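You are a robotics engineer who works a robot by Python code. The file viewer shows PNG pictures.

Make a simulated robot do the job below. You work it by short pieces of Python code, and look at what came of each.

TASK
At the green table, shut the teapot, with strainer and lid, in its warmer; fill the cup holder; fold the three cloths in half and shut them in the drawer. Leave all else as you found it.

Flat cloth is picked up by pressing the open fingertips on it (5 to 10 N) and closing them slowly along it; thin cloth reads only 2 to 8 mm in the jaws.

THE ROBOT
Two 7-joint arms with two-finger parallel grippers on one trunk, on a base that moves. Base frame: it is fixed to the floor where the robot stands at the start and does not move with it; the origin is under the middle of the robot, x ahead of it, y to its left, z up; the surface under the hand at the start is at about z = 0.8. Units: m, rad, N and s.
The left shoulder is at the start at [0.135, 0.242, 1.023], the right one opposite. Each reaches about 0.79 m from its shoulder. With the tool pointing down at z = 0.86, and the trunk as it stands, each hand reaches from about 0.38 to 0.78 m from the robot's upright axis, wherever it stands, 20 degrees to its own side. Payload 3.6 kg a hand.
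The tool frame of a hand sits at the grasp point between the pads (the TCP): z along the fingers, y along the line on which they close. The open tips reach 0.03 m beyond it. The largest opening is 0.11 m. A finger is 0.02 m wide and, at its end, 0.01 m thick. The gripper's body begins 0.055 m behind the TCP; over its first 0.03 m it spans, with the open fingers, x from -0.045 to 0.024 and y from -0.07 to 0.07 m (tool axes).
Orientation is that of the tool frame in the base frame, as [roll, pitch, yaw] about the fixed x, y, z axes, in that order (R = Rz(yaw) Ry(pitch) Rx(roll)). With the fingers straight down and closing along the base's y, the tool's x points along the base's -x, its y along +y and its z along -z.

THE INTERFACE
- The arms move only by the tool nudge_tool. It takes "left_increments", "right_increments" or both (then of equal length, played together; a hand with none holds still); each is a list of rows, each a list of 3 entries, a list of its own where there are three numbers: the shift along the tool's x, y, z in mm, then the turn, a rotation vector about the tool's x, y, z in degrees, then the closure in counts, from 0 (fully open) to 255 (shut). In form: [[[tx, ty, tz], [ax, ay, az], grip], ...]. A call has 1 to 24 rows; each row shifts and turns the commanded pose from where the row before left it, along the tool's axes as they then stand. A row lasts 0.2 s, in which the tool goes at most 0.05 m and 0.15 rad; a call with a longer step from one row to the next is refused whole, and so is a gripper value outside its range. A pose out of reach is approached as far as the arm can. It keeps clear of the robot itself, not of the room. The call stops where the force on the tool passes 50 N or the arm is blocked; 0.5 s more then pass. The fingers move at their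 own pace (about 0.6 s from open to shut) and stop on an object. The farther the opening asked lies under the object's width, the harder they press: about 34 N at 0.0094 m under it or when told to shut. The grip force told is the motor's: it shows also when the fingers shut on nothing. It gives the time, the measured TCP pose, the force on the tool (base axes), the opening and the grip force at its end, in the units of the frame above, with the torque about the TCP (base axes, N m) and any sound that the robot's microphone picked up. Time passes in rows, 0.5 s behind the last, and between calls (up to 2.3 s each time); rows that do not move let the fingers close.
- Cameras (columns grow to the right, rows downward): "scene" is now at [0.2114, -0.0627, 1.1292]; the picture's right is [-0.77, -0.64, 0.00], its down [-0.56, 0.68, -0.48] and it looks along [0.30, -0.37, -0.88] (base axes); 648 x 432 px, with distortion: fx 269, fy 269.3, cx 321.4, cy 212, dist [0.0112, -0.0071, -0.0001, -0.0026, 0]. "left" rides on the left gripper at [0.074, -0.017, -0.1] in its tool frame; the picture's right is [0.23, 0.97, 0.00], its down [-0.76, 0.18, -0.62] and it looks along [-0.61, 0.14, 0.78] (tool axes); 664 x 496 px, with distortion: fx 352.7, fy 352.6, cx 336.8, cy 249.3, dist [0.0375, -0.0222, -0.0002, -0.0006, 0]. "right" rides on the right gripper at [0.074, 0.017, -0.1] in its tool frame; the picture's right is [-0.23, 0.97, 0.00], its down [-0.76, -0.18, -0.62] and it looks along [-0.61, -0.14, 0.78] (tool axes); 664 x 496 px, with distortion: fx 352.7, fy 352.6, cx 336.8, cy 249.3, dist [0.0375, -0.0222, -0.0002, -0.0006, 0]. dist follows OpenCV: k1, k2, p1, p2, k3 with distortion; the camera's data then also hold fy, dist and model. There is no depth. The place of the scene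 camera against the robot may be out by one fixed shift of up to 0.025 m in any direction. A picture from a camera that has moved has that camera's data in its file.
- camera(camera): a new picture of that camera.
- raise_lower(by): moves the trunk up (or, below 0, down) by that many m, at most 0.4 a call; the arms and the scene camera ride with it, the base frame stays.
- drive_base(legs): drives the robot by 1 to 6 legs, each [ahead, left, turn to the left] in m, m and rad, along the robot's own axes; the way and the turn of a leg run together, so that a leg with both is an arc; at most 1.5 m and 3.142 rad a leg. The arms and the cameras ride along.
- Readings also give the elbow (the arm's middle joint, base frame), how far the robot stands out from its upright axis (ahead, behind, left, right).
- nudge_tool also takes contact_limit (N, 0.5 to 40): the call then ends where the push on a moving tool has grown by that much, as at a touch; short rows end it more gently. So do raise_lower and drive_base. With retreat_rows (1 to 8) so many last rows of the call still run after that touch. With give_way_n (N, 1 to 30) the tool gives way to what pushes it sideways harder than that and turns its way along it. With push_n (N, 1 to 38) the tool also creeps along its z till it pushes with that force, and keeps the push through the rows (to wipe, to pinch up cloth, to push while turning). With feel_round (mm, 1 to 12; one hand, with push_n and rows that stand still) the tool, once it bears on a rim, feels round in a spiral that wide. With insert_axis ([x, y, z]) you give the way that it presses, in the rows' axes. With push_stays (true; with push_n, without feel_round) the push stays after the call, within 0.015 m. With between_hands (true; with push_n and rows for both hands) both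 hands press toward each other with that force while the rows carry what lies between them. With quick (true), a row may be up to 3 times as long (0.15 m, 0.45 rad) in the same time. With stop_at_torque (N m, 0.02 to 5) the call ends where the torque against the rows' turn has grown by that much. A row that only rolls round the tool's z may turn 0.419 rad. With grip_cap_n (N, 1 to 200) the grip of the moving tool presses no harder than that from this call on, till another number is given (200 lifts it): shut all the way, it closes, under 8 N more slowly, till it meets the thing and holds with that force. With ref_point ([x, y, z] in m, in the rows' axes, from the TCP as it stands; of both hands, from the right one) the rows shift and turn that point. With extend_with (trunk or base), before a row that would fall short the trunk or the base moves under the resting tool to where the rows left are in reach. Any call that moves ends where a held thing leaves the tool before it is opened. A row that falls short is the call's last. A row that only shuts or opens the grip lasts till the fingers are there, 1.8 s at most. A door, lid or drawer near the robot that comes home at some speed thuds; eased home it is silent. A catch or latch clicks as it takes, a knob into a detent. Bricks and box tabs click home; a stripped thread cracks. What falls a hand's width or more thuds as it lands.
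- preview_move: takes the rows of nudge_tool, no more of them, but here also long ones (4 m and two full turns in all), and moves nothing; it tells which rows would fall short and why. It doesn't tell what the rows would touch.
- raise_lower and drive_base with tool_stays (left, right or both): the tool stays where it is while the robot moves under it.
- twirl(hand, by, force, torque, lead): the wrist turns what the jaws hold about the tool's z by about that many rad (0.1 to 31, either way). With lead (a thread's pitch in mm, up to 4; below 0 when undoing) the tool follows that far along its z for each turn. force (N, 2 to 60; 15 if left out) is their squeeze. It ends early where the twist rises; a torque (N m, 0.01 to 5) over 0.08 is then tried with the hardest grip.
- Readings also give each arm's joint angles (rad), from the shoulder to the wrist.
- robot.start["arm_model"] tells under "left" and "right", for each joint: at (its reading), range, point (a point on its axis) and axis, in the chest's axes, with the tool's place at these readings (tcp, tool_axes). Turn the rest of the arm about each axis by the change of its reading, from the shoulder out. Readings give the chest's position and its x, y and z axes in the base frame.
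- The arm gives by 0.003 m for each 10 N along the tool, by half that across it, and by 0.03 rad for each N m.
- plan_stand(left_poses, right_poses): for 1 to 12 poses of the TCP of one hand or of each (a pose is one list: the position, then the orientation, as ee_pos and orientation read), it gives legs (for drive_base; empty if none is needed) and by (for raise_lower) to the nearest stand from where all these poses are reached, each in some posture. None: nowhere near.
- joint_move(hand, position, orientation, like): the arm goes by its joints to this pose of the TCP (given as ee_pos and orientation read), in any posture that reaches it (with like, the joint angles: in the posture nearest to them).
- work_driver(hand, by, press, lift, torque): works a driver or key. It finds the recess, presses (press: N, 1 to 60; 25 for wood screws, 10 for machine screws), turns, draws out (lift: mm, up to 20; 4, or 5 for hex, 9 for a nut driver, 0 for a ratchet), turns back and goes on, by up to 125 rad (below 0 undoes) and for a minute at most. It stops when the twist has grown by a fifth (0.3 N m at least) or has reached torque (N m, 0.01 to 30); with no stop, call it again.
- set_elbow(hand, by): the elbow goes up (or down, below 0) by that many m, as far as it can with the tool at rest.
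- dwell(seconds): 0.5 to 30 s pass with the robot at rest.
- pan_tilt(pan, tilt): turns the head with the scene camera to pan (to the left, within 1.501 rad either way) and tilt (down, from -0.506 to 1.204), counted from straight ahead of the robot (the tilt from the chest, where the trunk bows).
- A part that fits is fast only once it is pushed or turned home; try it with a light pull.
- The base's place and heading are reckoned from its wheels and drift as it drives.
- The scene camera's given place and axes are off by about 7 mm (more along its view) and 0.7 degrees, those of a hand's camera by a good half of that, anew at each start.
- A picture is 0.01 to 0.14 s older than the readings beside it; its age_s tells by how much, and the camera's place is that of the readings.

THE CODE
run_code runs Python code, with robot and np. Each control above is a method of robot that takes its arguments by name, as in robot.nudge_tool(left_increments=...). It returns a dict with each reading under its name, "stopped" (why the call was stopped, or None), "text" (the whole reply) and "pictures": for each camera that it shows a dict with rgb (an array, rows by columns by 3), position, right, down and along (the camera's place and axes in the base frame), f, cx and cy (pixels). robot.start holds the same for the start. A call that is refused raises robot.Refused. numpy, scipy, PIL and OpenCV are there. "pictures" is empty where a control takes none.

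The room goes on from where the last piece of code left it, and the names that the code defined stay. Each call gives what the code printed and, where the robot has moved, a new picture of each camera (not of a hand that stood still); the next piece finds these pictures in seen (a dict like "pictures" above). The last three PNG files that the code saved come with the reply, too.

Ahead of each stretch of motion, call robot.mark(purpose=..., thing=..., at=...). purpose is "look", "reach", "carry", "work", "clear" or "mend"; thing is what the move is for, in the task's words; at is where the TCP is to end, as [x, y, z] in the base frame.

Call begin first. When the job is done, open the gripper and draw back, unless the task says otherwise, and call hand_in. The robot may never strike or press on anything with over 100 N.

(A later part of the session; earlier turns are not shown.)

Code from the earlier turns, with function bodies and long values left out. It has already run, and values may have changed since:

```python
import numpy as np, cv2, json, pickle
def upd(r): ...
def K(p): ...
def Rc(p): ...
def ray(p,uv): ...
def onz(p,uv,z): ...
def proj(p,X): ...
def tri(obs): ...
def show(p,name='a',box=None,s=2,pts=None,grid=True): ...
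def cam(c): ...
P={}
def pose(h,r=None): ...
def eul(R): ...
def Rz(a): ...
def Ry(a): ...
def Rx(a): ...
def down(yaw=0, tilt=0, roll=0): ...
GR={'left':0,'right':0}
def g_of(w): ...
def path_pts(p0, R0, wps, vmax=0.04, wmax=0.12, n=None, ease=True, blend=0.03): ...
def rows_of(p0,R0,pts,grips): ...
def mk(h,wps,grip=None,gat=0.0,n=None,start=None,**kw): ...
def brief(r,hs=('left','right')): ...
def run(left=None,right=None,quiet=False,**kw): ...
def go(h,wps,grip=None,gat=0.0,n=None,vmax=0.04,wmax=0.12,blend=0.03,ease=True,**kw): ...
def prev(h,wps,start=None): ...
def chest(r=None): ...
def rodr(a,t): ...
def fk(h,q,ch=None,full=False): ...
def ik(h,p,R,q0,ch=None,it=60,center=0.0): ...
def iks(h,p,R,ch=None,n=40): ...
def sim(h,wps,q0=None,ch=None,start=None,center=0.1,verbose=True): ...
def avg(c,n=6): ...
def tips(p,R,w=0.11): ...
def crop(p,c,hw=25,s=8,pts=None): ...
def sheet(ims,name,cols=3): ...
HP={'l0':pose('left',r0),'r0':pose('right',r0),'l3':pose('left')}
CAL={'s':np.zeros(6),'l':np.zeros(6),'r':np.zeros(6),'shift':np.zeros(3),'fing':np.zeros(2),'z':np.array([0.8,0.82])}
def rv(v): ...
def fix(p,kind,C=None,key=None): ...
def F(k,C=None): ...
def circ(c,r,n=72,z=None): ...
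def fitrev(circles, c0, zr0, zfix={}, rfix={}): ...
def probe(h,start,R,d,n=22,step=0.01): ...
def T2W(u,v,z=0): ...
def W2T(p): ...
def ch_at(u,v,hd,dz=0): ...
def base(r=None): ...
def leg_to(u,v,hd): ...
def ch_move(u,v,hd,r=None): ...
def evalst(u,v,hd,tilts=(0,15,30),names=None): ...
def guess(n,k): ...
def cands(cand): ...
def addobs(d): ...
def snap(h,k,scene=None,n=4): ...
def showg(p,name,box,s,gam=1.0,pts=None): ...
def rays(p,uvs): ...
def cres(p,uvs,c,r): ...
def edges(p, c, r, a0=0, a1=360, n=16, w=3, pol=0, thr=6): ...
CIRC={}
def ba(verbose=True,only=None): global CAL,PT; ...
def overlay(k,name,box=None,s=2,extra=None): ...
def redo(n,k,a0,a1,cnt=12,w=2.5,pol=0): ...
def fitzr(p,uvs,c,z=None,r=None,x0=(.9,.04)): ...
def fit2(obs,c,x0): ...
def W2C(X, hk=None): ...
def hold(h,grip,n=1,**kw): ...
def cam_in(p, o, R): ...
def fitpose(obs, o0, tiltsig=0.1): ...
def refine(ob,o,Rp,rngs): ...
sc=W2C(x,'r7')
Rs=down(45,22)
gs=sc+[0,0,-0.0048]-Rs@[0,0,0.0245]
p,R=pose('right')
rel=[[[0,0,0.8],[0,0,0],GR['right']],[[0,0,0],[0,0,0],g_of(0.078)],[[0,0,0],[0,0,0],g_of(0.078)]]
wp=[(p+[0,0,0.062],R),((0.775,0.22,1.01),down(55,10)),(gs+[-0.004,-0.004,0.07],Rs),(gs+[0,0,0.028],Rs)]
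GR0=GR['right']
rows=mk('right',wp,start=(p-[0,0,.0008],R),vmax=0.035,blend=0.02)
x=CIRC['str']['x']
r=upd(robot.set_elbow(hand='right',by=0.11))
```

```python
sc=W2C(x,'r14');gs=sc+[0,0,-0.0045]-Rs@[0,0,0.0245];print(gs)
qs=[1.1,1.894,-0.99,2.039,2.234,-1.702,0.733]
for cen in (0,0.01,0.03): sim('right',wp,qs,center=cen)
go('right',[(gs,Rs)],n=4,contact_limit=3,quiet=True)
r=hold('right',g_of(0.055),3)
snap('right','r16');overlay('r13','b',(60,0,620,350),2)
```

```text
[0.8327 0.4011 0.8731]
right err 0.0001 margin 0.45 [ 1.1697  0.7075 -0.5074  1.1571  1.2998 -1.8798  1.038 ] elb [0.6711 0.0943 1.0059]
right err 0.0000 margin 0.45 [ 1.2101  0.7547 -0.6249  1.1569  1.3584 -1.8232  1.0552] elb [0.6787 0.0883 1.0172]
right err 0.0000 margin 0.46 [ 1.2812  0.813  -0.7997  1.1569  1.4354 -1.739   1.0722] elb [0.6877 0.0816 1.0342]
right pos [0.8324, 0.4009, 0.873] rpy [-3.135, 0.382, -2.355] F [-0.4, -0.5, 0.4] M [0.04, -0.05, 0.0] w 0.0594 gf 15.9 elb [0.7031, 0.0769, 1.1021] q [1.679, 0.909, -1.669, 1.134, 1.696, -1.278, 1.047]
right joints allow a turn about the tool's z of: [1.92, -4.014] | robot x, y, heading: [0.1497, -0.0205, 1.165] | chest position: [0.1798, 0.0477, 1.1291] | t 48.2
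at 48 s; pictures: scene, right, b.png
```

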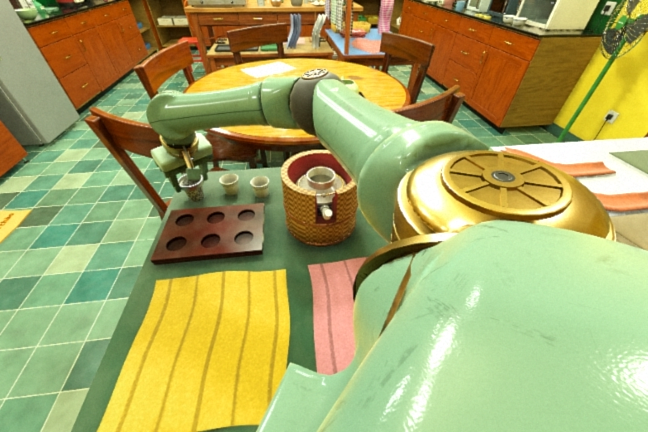

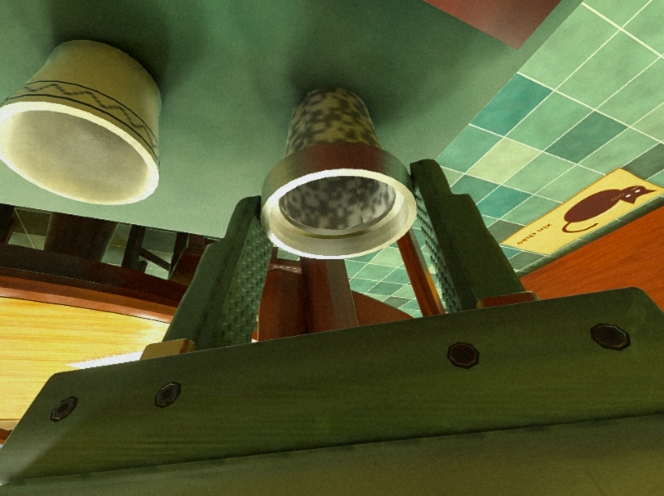

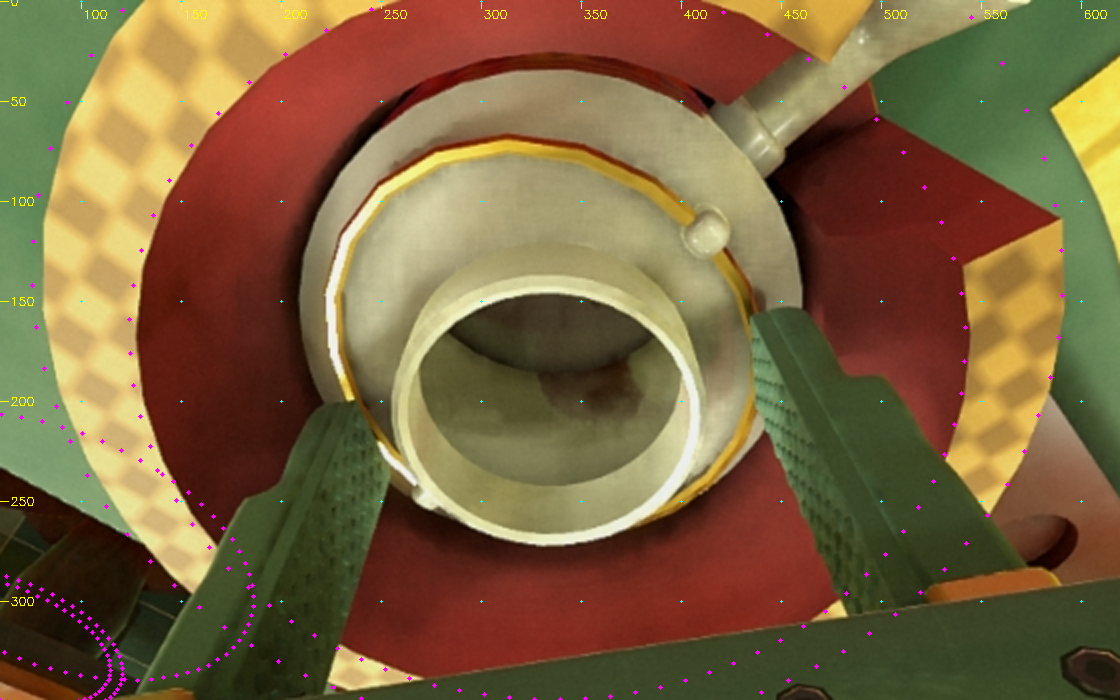

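```python
import functools
sim=functools.partial(sim,center=0.007)
x=CIRC['win']['x'];CIRC['win']['obs']['r13']=edges(F('r13'),x[:3],x[3],-80,20,10,8,1)
CIRC['neck2']=dict(x=np.array([.7595,.078,.937,.0266]),obs={'r13':[(335,146.5),(300,155),(278,173),(264,205),(283,245),(335,267),(385,245),(404,205),(390,171)]},same=('neckin',(3,)))
ba(False);redo('neck2','r13',0,360,20,2,1);redo('win','r13',-80,20,10,2,1);ba(False)
n2=CIRC['neck2']['x'];print(n2,CIRC['win']['x'],W2C(n2,'r13'))
# strainer in the hand
R16=F('r16');x=CIRC['str']['x']
def inhand(k,rings,o0,h='right',R0=None):
    # rings: (dz,r,a0,a1,pol); fit object pose from hand picture k, in reported coordinates
    p=fix(P[k],k[0]);o=np.array(o0);Rp=np.eye(3)
    for w_ in(6,3,2):
        ob=[(p,edges(cam_in(p,o,Rp),(0,0,dz),r,a0,a1,20,w_,pol),dz,r) for dz,r,a0,a1,pol in rings];o,Rp,e=fitpose(ob,o)
    pts=np.vstack([circ((0,0,dz),r)@Rp.T+o for dz,r,*_ in rings]);show(p,'a',(180,0,500,300),3,proj(p,pts))
    tp,tR=HP[k];return o,Rp,e,tR.T@(o-tp),tR.T@Rp[:,2]
o,Rp,e,ih,ia=inhand('r16',[(0,.0302,0,360,-1)],sc);print(o,Rp[:,2],e,ih,ia)
Rn=down(25,22);nc=W2C(n2,'r13')
hov=np.array([nc[0],nc[1],1.02])-Rn@ih
p,R=pose('right');wp=[(p+[0,0,0.06],R),((0.80,0.24,1.06),down(35,22)),(hov+[0,0.01,0.02],Rn),(hov,Rn)]
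q,_,_=sim('right',wp);sim('right',[(hov-[0,0,0.075],)],q);print(hov)
```

```text
[0.759  0.077  0.9367 0.0267] [0.7584 0.0769 0.9481 0.0685] [0.7572 0.0784 0.9358]
[0.8399 0.4076 0.8566] [0.0008 0.0008 1.    ] 0.18904544899010406 [-0.0032 -0.0004  0.0189] [-0.3738 -0.0062 -0.9275]
right err 0.0000 margin 0.21 [ 2.0577  1.933  -1.4371  2.3081  2.1823 -2.179   1.8049] elb [ 0.6553 -0.2231  1.1058]
right err 0.0000 margin 0.16 [ 2.0539  2.0083 -1.7153  2.3568  1.8244 -1.8754  1.6633] elb [ 0.6411 -0.2382  1.0922]
[0.7479 0.0745 1.0363]
at 48 s; pictures: a.png
```

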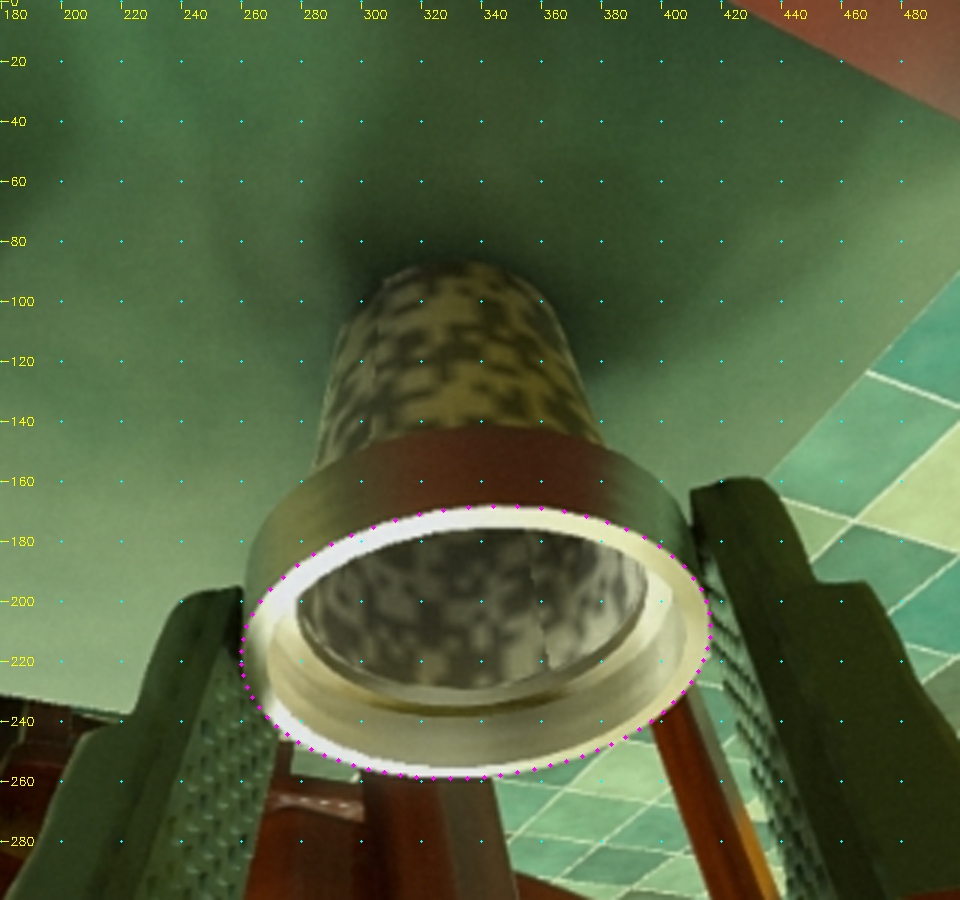

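```python
robot.mark(purpose='carry',thing='strainer',at=[float(v) for v in hov-[0,0,0.073]])
go('right',wp,vmax=0.035,blend=0.025)
snap('right','r17','s17')
o,Rp,e,ih2,ia2=inhand('r17',[(0,.0302,0,360,-1)],pose('right')[0]+pose('right')[1]@ih);print(o,Rp[:,2],e,ih2,ia2)
overlay('r17','b',(60,0,620,350),2)
```

```text
right pos [0.7488, 0.0739, 1.0356] rpy [3.138, 0.382, -2.701] F [-1.3, -0.6, -0.2] M [0.08, -0.16, 0.0] w 0.0594 gf 15.8 elb [0.658, -0.2172, 1.0859] q [2.244, 1.936, -1.569, 2.307, 2.232, -2.293, 1.855]
right joints allow a turn about the tool's z of: [1.222, -5.236] | robot x, y, heading: [0.1497, -0.0205, 1.165] | chest position: [0.18, 0.0479, 1.1279] | t 51.6
[0.758  0.0776 1.0195] [ 0.0064 -0.0097  0.9999] 0.18990861637069908 [-0.0032 -0.0007  0.0186] [-0.3743 -0.0082 -0.9273]
at 52 s; pictures: scene, right, a.png, b.png
```

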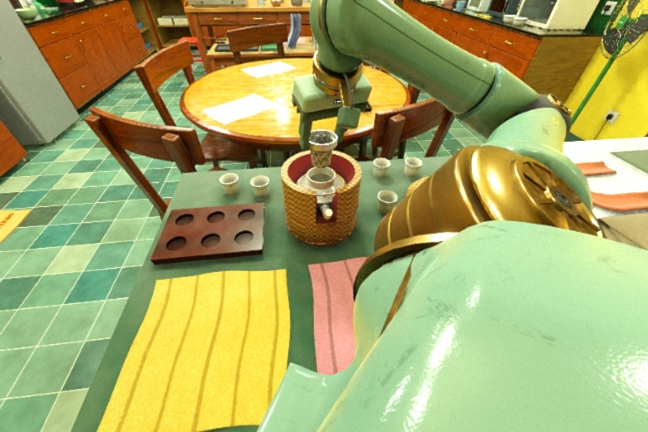

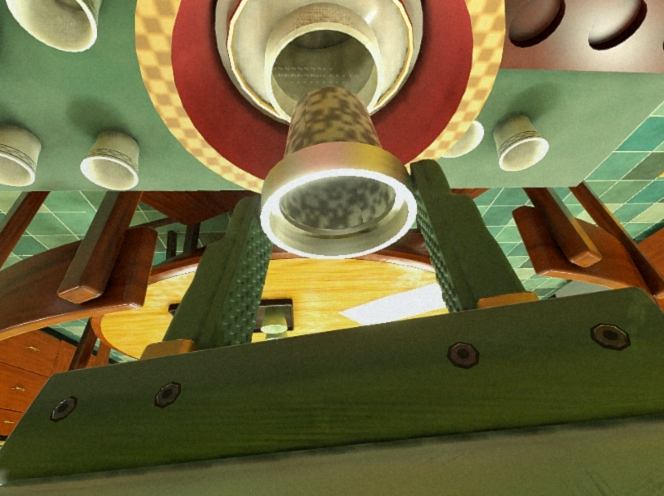

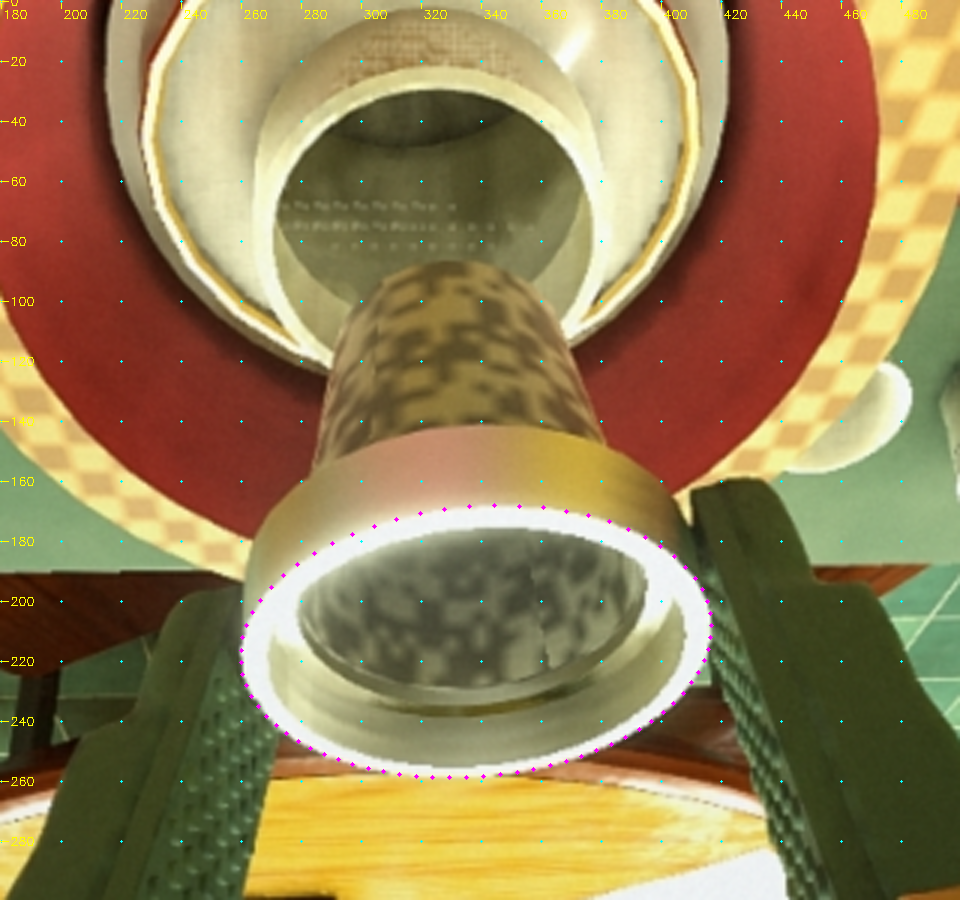

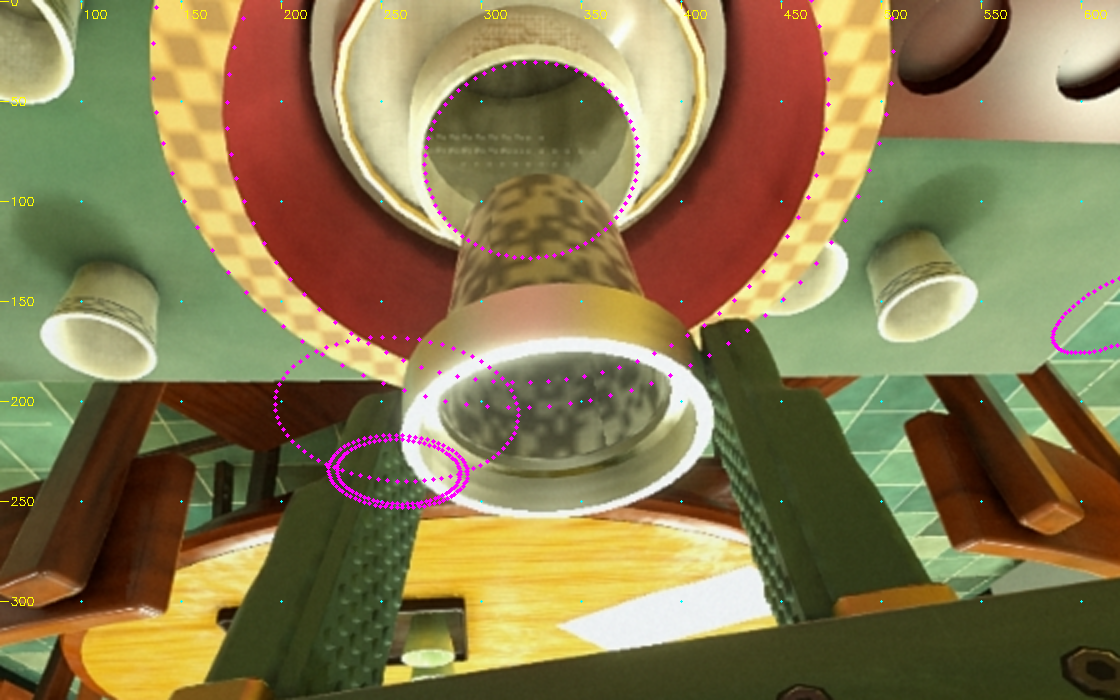

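```python
redo('neck2','r17',100,290,12,3,1);redo('win','r17',-80,-40,5,3,1);ba(False)
nc=W2C(CIRC['neck2']['x'],'r17');print(nc,CAL['h_r17'])
tg=np.array([nc[0],nc[1],nc[2]+0.0107])-Rn@ih2;print(tg)
go('right',[(tg+[0,0,0.022],Rn)],vmax=0.02,quiet=True)
r=go('right',[(tg-[0,0,0.004],Rn)],vmax=0.005,ease=False,contact_limit=2.5)
snap('right','r18')
ims=[crop(P['s3'],(437,171),15,14),crop(P['s0'],(139,8),21,10),crop(P['r9'],(95,350),30,7),crop(P['s1'],(436,224),15,14)]
sheet(ims,'a',2)
```

```text
[0.7574 0.0773 0.9361] [0.0002 0.0006 0.0005]
[0.7482 0.0737 0.9628]
STOPPED: stopped in row 6 (right hand): the force on the tool changed by as much as was asked; the commanded pose now lies on the row's line, as far along as the tool got
right pos [0.7479, 0.0731, 0.9679] rpy [3.138, 0.382, -2.71] F [-1.0, -0.8, -0.2] M [0.1, -0.13, 0.0] w 0.0594 gf 16.3 elb [0.6412, -0.2309, 1.0621] q [2.286, 2.032, -1.834, 2.358, 1.911, -2.059, 1.717]
right joints allow a turn about the tool's z of: [1.222, -5.061] | robot x, y, heading: [0.1497, -0.0205, 1.165] | chest position: [0.1799, 0.0482, 1.1273] | stopped in row 6 (right hand): the force on the tool changed by as much as was asked; the commanded pose now lies on the row's line, as far along as the tool got | t 54.7
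at 55 s; pictures: scene, right, a.png
```

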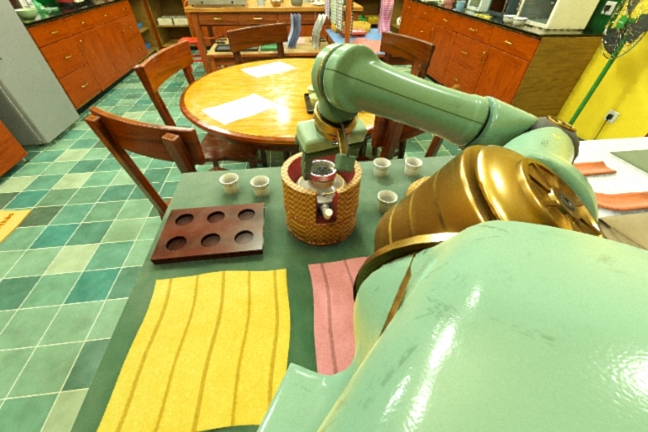

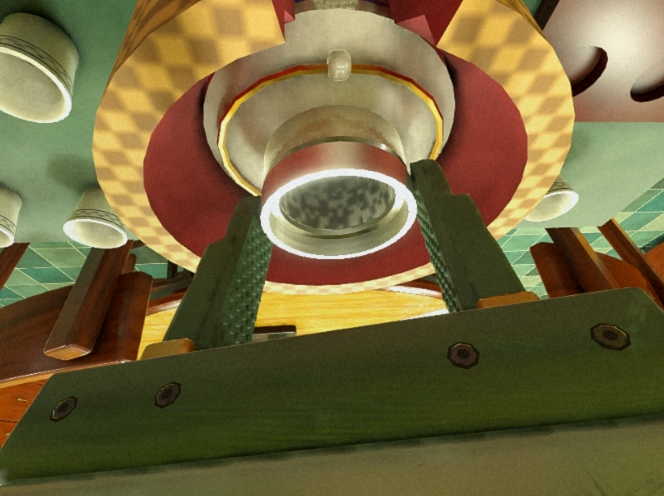

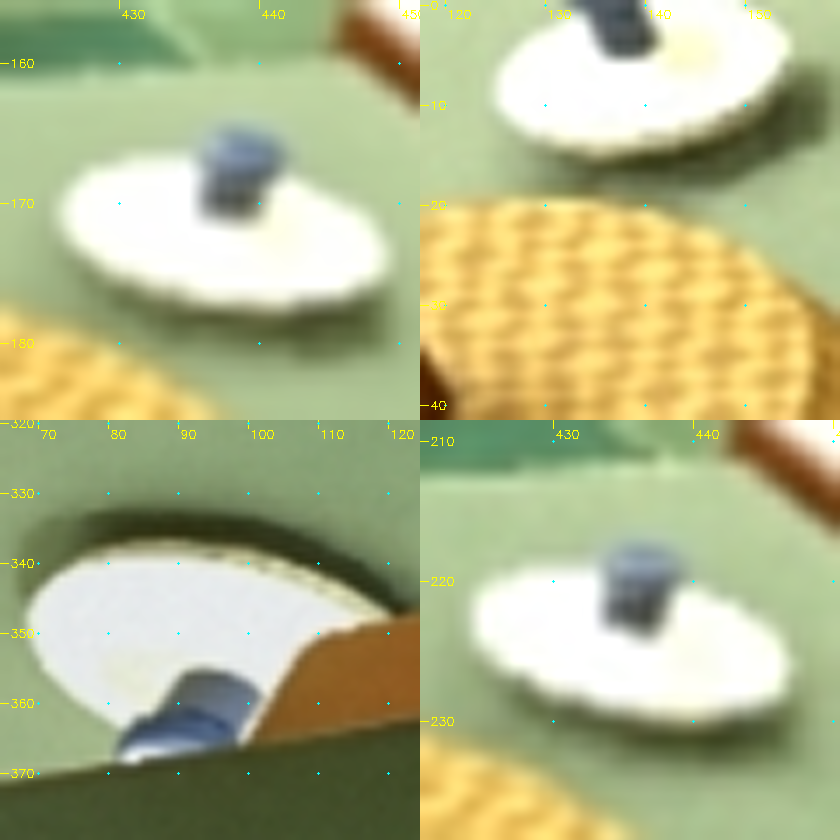

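```python
o,Rp,e,ih3,ia3=inhand('r18',[(0,.0302,0,360,-1)],pose('right')[0]+pose('right')[1]@ih);print(o,Rp[:,2],e,ih3,ia3)
p18=fix(P['r18'],'r')
pts=np.vstack([circ(nc,.030,60),circ(nc-[0,0,.0165],.030,60)])
show(p18,'a',(230,70,450,270),6,proj(p18,pts));show(p18,'b',(230,70,450,270),6)
print(fitpose([(p18,[(335,104),(290,116),(380,112),(268,145)],-.0165,.030),(p18,[(204,110),(215,65),(455,100),(450,65)],-.0305,.0546)],nc,0.001))
```

```text
[0.7571 0.0767 0.9521] [ 0.0077 -0.0082  0.9999] 0.15572905359300937 [-0.0033 -0.0007  0.0184] [-0.3761 -0.0073 -0.9266]
(array([0.7561, 0.0775, 0.9381]), array([[ 1., -0.,  0.],
       [-0.,  1.,  0.],
       [-0., -0.,  1.]]), np.float64(1.402157498136153))
at 55 s; pictures: a.png, b.png
```

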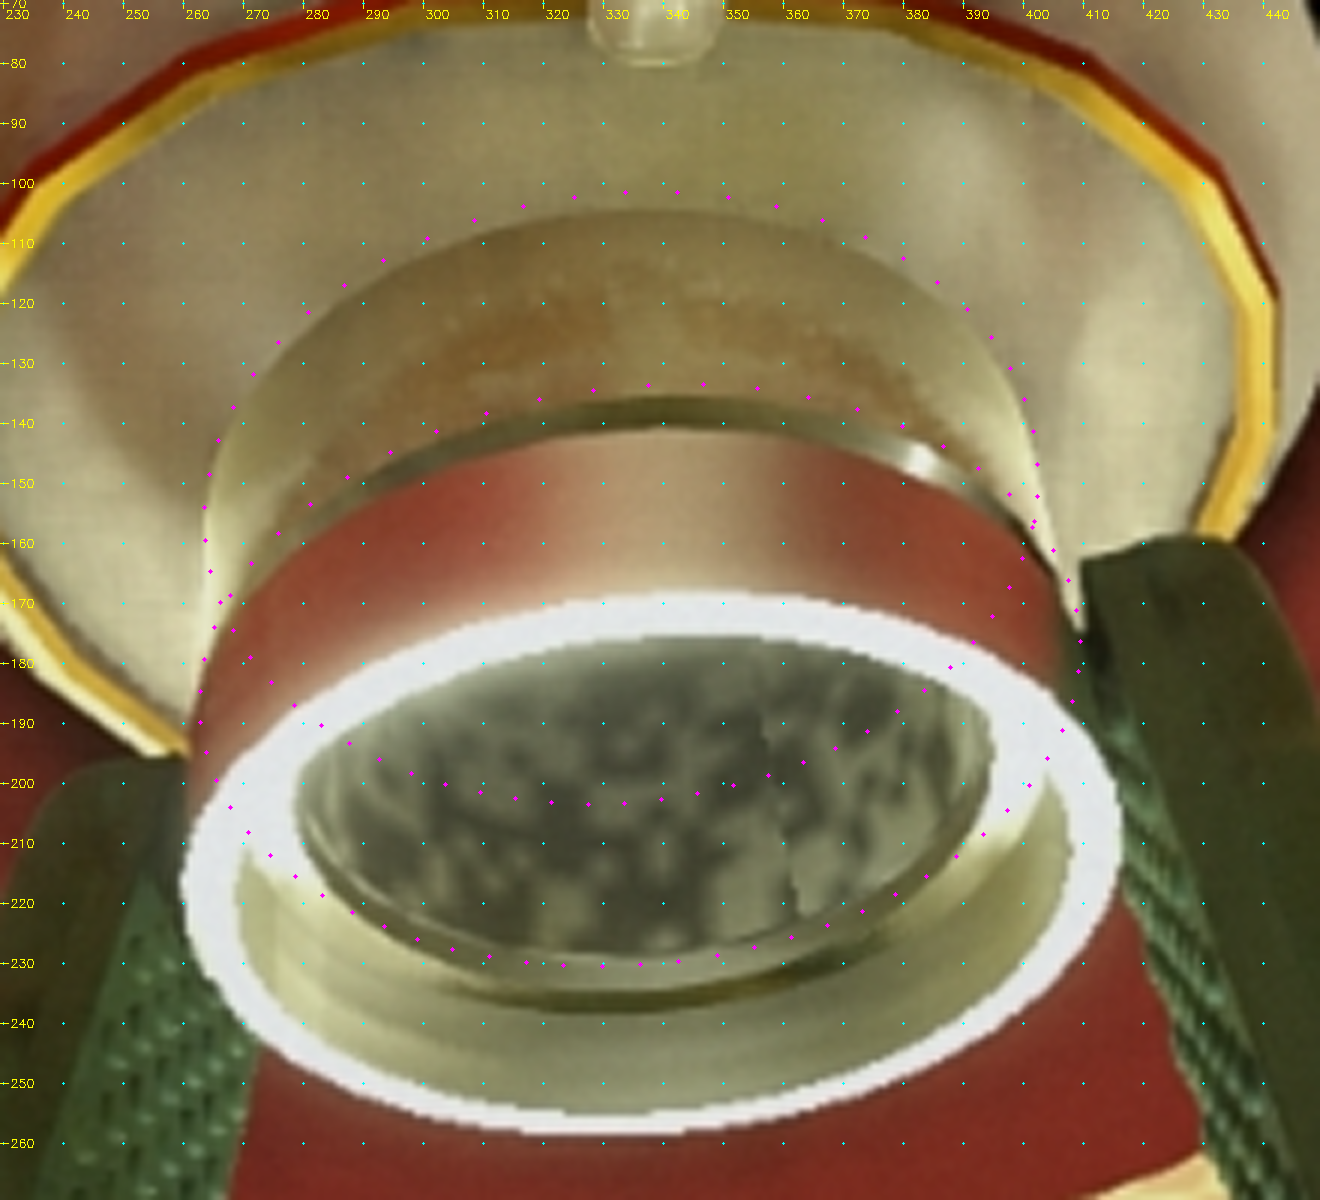

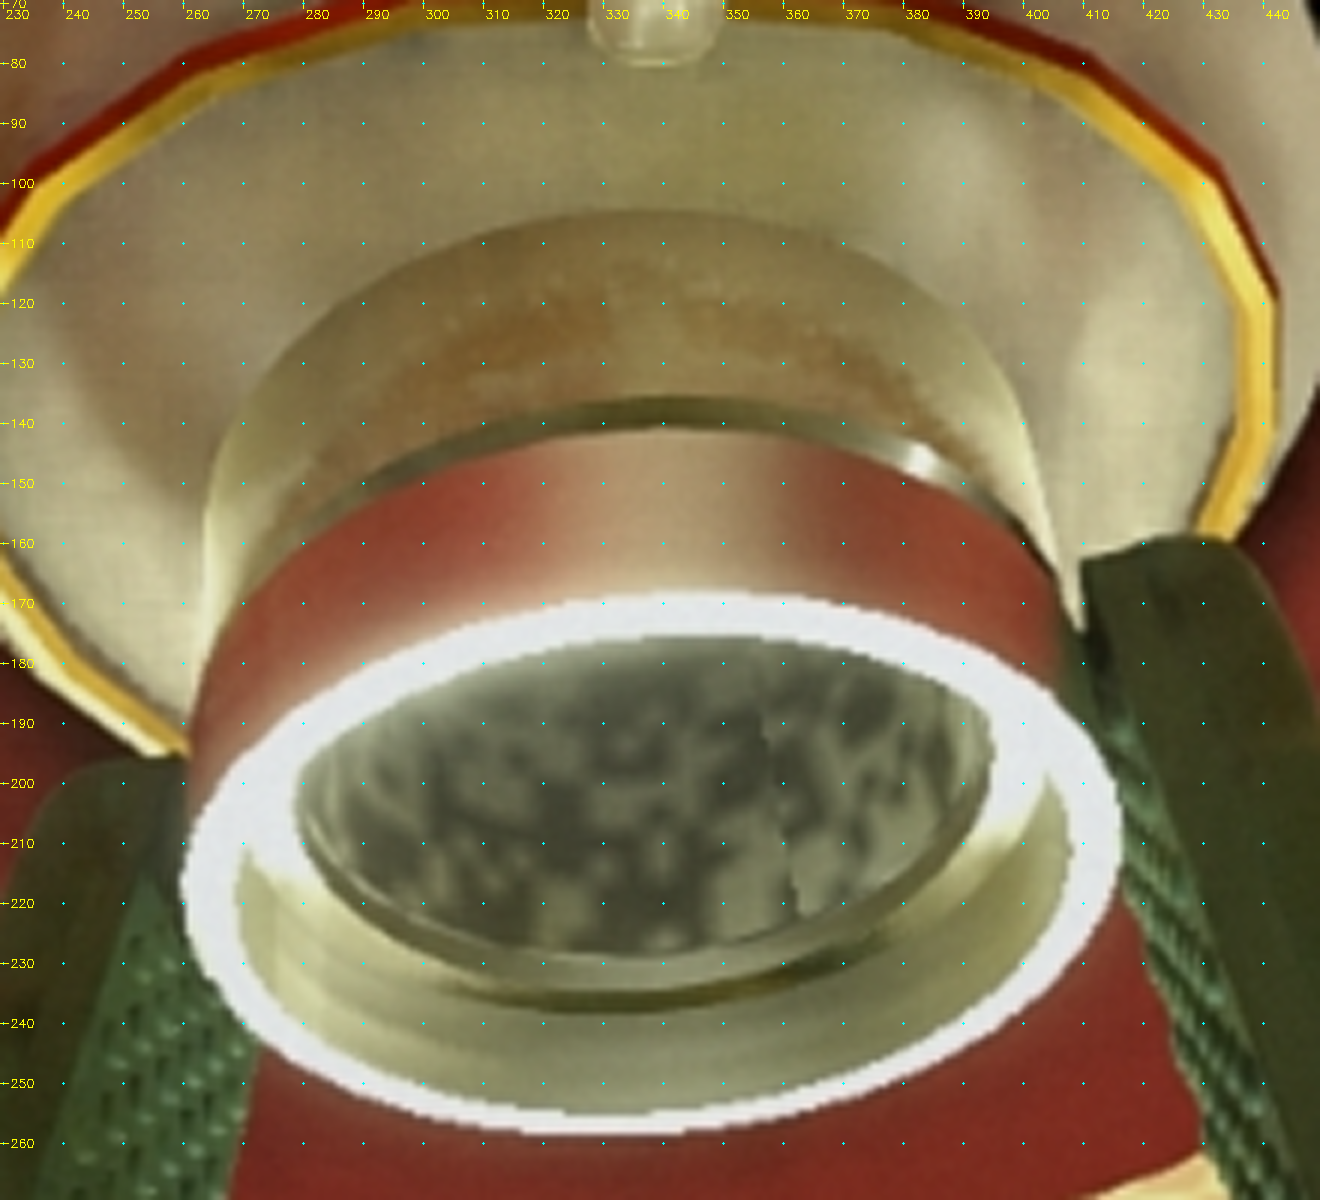

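```python
for n in('neck','neckin','shoulder','str'): CIRC[n]['old']=True
S0,S1,S3,R9=F('s0'),F('s1'),F('s3'),F('r9')
print(fitrev([[(S3,[(425.7,171),(449.3,174),(440,177.7),(431,166.8)]),(S1,[(424.2,222.5),(447,226),(439,229.8),(430,219)]),(S0,[(125,9),(154.5,4),(135,14.5),(146,12.5)]),(R9,[(68.5,349),(88,338.5),(105,342),(75,341),(73,358)])]],(.977,-.349),[(.81,.031)]))
print('knob top',tri([(S3,(438.7,165.8)),(S1,(436.3,218.3)),(R9,(89,367))]))
print('knob base',tri([(S3,(438,170.3)),(S1,(435.7,222.8)),(S0,(138,3.5)),(R9,(95,359))]))
Rl=down(-30,25)
p,R=pose('right')
for tgt in[(0.965,-0.342,0.885)]:
    wp=[(p+[0,0,0.06],R),((0.83,-0.10,1.03),down(-5,22)),((0.95,-0.333,0.93),Rl),(tgt,Rl)]
    q,_,_=sim('right',wp);sim('right',[((0.968,-0.344,0.85),)],q)
```

```text
(array([ 0.9739, -0.3475]), array([[0.8087, 0.0323]]), np.float64(0.2855955900327305))
knob top (array([ 0.9707, -0.3443,  0.8297]), [array([-0.3,  0.5]), array([-0.2,  0.4]), array([-1.2,  2.6])])
knob base (array([ 0.9719, -0.3465,  0.8158]), [array([-0.2,  0.2]), array([ 0.1, -0. ]), array([0.1, 0.3]), array([-0.5,  1.1])])
right err 0.0000 margin 0.18 [ 2.3154  2.1737 -1.6775  0.9429  1.3731 -1.515   0.9176] elb [ 0.6101 -0.256   1.0424]
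right err 0.0000 margin 0.40 [ 2.3777  2.1642 -1.7882  0.8591  1.3448 -1.3954  0.8558] elb [ 0.6146 -0.2483  1.0331]
at 55 s; pictures: none, as the robot has not moved
```

```python
robot.mark(purpose='clear',thing='strainer',at=[0.748,0.073,1.03])
dz=lambda h,d:[float(v) for v in pose(h)[1].T@np.array(d)*1000]
r=run(right=[[dz('right',[0,0,-0.0015]),[0,0,0],GR['right']],[[0,0,0],[0,0,0],g_of(0.075)],[[0,0,0],[0,0,0],g_of(0.075)]]);snap('right','r19')
kc=W2C([0.972,-0.3455,0.826]);gl=kc-Rl@[0,0,0.023]
p,R=pose('right');wp=[(p+[0,0,0.06],R),((0.83,-0.10,1.03),down(-5,22)),(gl+[-0.012,0.007,0.085],Rl),(gl+[0,0,0.03],Rl)]
robot.mark(purpose='reach',thing='teapot lid',at=[float(v) for v in gl])
go('right',wp,grip=g_of(0.042),gat=0.4,vmax=0.04,blend=0.025)
snap('right','r20','s20');show(P['r20'],'a',(230,20,450,240),5);show(P['r19'],'b',(230,70,450,270),5);show(P['s20'],'c',(270,130,380,250),8)
```

```text
right pos [0.7473, 0.0736, 0.9662] rpy [-3.142, 0.386, -2.711] F [-0.9, -0.6, 0.3] M [0.09, -0.1, -0.01] w 0.0753 gf 0.0 elb [0.6412, -0.2309, 1.0621] q [2.285, 2.032, -1.841, 2.363, 1.897, -2.053, 1.721]
right joints allow a turn about the tool's z of: [1.222, -5.061] | robot x, y, heading: [0.1497, -0.0205, 1.165] | chest position: [0.1799, 0.0482, 1.1273] | t 55.6
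right pos [0.964, -0.3396, 0.8769] rpy [-3.14, 0.435, 2.618] F [-0.9, -0.4, 0.3] M [0.08, -0.11, 0.05] w 0.0423 gf 0.0 elb [0.617, -0.2319, 1.004] q [2.615, 2.196, -1.592, 0.955, 1.129, -1.669, 0.859]
right joints allow a turn about the tool's z of: [2.269, -3.84] | robot x, y, heading: [0.1497, -0.0205, 1.165] | chest position: [0.1802, 0.0483, 1.1265] | t 59.5
at 59 s; pictures: scene, right, a.png, b.png, c.png
```

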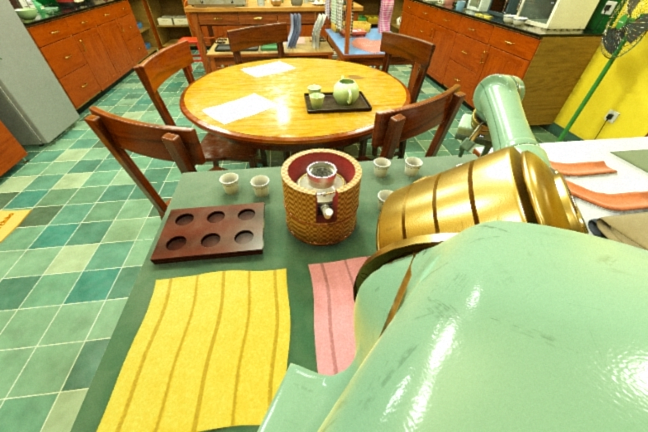

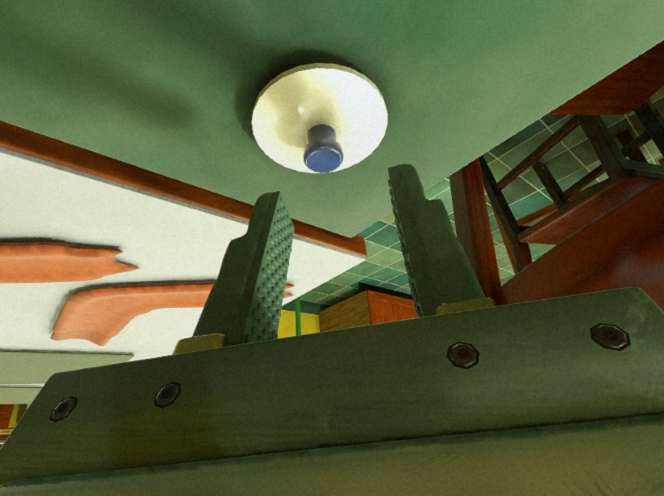

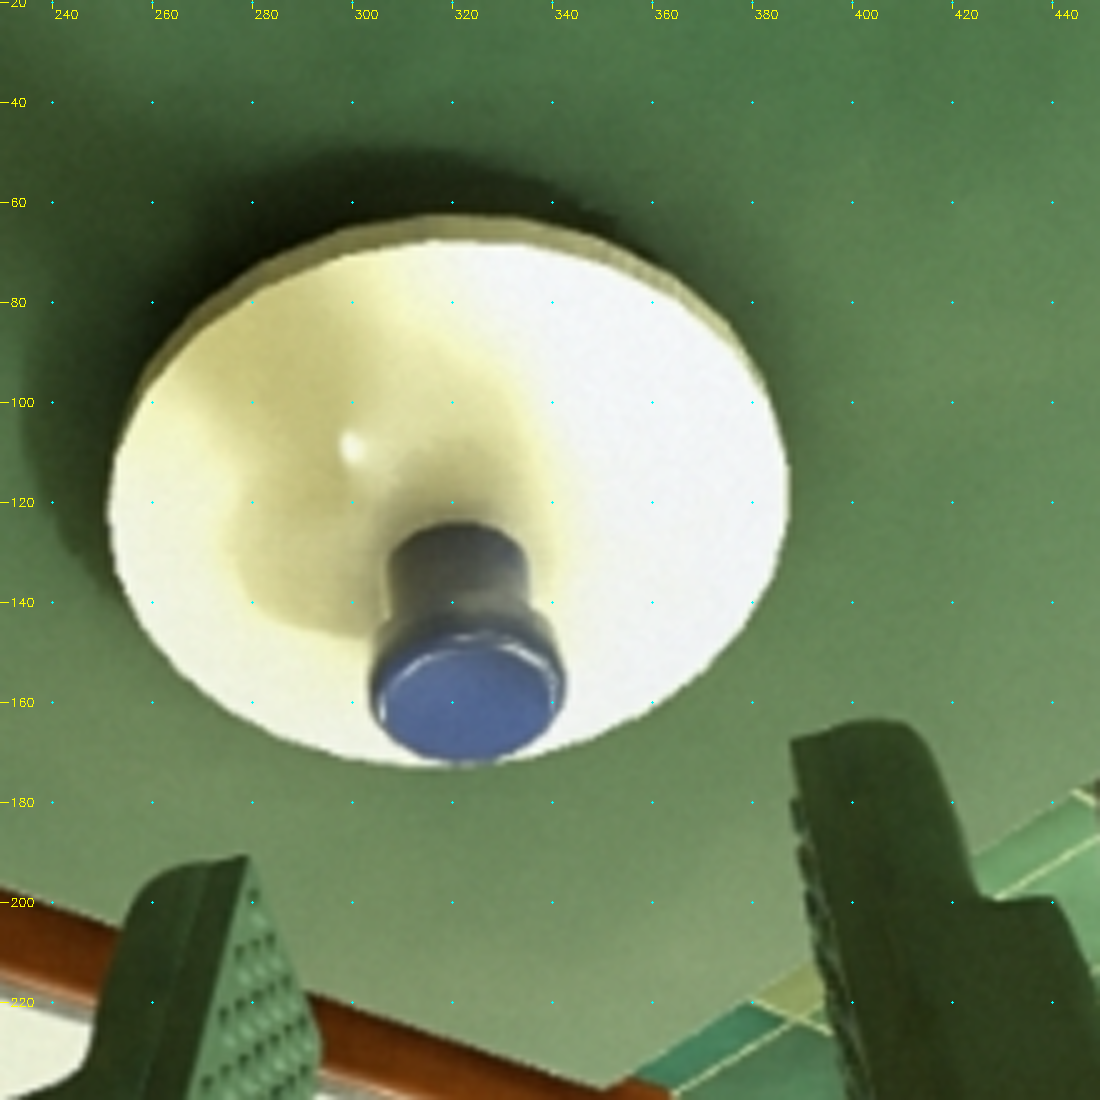

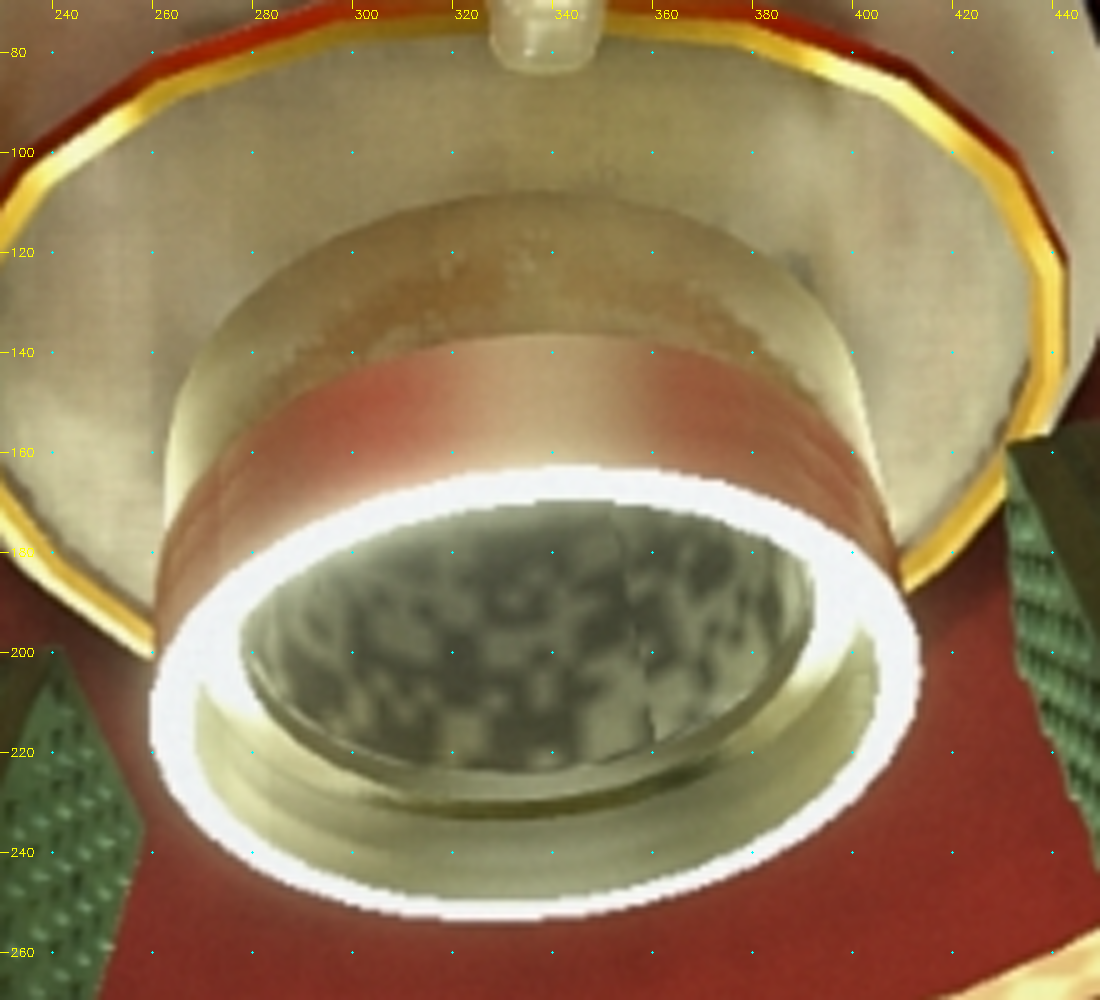

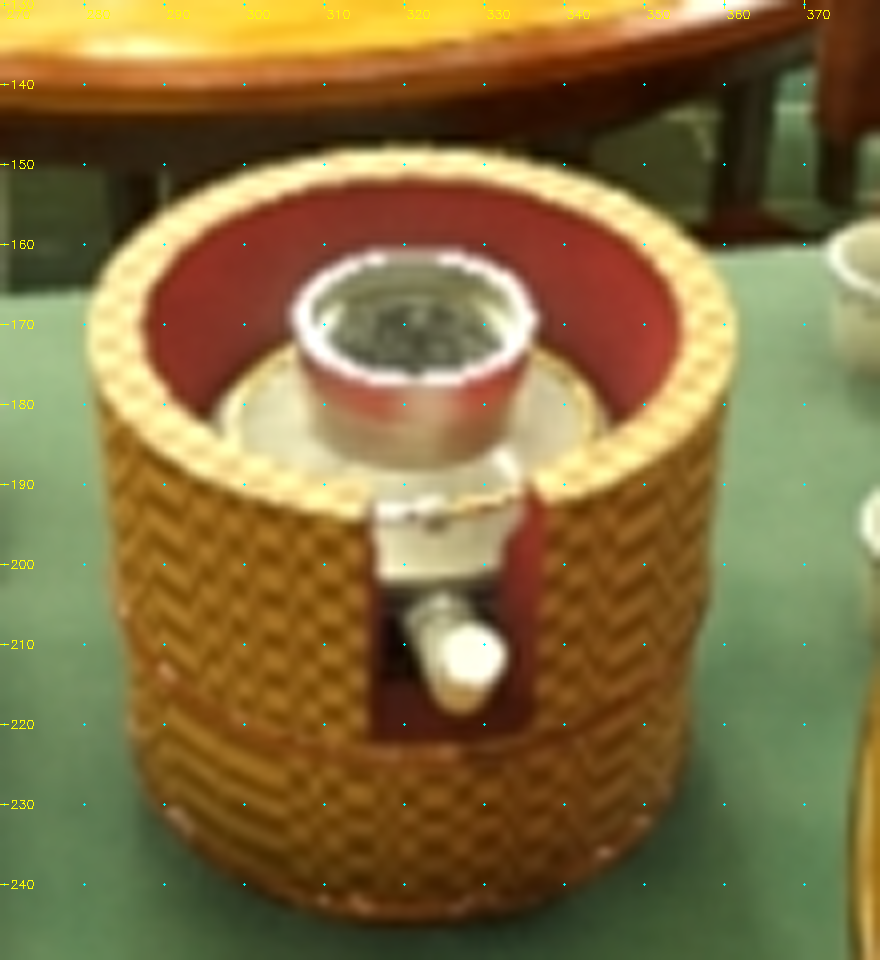

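```python
CIRC['tl']=dict(x=np.array([.9739,-.3475,.8087,.0323]),obs={'s3':[(425.7,171),(449.3,174),(440,177.7),(431,166.8)],'s1':[(424.2,222.5),(447,226),(439,229.8),(430,219)],'s0':[(125,9),(154.5,4),(135,14.5),(146,12.5)],'r9':[(68.5,349),(88,338.5),(105,342),(75,341),(73,358)],'r20':[(322,67.5),(280,79),(251,120),(270,157),(300,171),(360,161),(387.5,117),(370,82)]})
CIRC['str2']=dict(x=np.array([.7585,.077,.948,.0302]),obs={'r19':[(340,162.5),(290,175),(259.5,213),(285,245),(330,253.5),(385,239),(413.5,204),(390,173)],'s20':[(306,169),(336.5,169.5),(321,160.7),(321,177.7)]},same=('str',(3,)))
CIRC['win']['obs']['r19']=edges(F('r19'),CIRC['win']['x'][:3],CIRC['win']['x'][3],70,130,6,6,1)
ba(False);x=CIRC['tl']['x'];print(x,CAL['h_r20'],CIRC['str2']['x'],CAL['h_r19'])
R20=F('r20')
print('knob cap',fitzr(R20,[(303.5,157),(342.7,156),(323,141.5)],x,x0=(.828,.008)),'top',fitzr(R20,[(305.5,161),(340.5,160),(323,148),(323,172)],x,x0=(.83,.008)),'stem',fitzr(R20,[(321,124),(307,134),(335,133)],x,x0=(.816,.006)))
print('disc low edge',fitzr(R20,[(322,62.5),(300,65.5),(350,68)],x,r=x[3],x0=(.806,.03)))
print('collar inner',fitzr(F('r19'),[(268.5,212),(405,204),(340,169.5),(330,249.5)],CIRC['str2']['x'],z=CIRC['str2']['x'][2]))
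print(W2C(x,'r20'))
```

```text
[ 0.9764 -0.3494  0.8074  0.0319] [-0.0013  0.0036  0.0016] [0.7606 0.0767 0.946  0.0303] [ 0.0001  0.     -0.0004]
knob cap (array([0.824, 0.009]), np.float64(0.0687967775992714)) top (array([0.8266, 0.0079]), np.float64(0.6331632269270038)) stem (array([0.8111, 0.0066]), np.float64(0.3024484564842183))
disc low edge (array([0.8048, 0.03  ]), np.float64(0.3342044116527427))
collar inner (array([0.9   , 0.0271]), np.float64(0.6447467502984181))
[ 0.9755 -0.3524  0.8058]
at 59 s; pictures: none, as the robot has not moved
```

```python
kc=W2C(CIRC['tl']['x'],'r20')+[0,0,0.0166];gl=kc-Rl@[0,0,0.023];print(gl)
go('right',[(gl+[0,0,0.012],Rl),(gl,Rl)],n=5,blend=0.005,contact_limit=3,quiet=True)
r=hold('right',g_of(0.012),3)
snap('right','r21')
o,Rp,e,ih,ia=inhand('r21',[(0,.0319,90,210,1)],W2C(CIRC['tl']['x'],'r20'));print(o,Rp[:,2],e,ih,ia)
```

```text
[ 0.967  -0.3475  0.8432]
right pos [0.9672, -0.3472, 0.8451] rpy [3.142, 0.44, 2.618] F [0.3, -0.8, 3.1] M [-0.01, -0.16, 0.03] w 0.0167 gf 15.0 elb [0.619, -0.228, 1.0011] q [2.641, 2.192, -1.658, 0.846, 1.091, -1.522, 0.773]
right joints allow a turn about the tool's z of: [2.269, -3.84] | robot x, y, heading: [0.1497, -0.0205, 1.165] | chest position: [0.18, 0.0483, 1.1266] | t 62.3
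Traceback (most recent call last):
  File "code38", line 11, in fitpose
    s=least_squares(f,np.r_[o0,0,0],x_scale=.002,loss='soft_l1');return s.x[:3],rv([s.x[3],s.x[4],0]),np.sqrt(np.mean(s.fun**2))
  File "code38", line 10, in f
    R=rv([x[3],x[4],0]);return np.concatenate([cres(cam_in(p,x[:3],R),u,(0,0,dz),r) for p,u,dz,r in obs]+[x[3:]/tiltsig])
                                               ~~~~^^^^^^^^^^^^^^^^^^^^^^^^^^^^^^^^
  File "code31", line 7, in cres
    uvs=np.array(uvs,float).reshape(-1,2);d=rays(p,uvs);o=np.array(p['position']);X=o+d*((c[2]-o[2])/d[:,2])[:,None]
                                            ~~~~^^^^^^^
  File "code31", line 4, in rays
    u=cv2.undistortPoints(np.array(uvs,float).reshape(-1,1,2),K(p),np.array(p['dist'],float))[:,0]
      ~~~~~~~~~~~~~~~~~~~^^^^^^^^^^^^^^^^^^^^^^^^^^^^^^^^^^^^^^^^^^^^^^^^^^^^^^^^^^^^^^^^^^^^
cv2.error: OpenCV(4.12.0) /io/opencv/modules/calib3d/src/undistort.dispatch.cpp:347: error: (-215:Assertion failed) CV_IS_MAT(_src) && CV_IS_MAT(_dst) && (_src->rows == 1 || _src->cols == 1) && (_dst->rows == 1 || _dst->cols == 1) && _src->cols + _src->rows - 1 == _dst->rows + _dst->cols - 1 && (CV_MAT_TYPE(_src->type) == CV_32FC2 || CV_MAT_TYPE(_src->type) == CV_64FC2) && (CV_MAT_TYPE(_dst->type) == CV_32FC2 || CV_MAT_TYPE(_dst->type) == CV_64FC2) in function 'cvUndistortPointsInternal'
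at 62 s; pictures: scene, right
```

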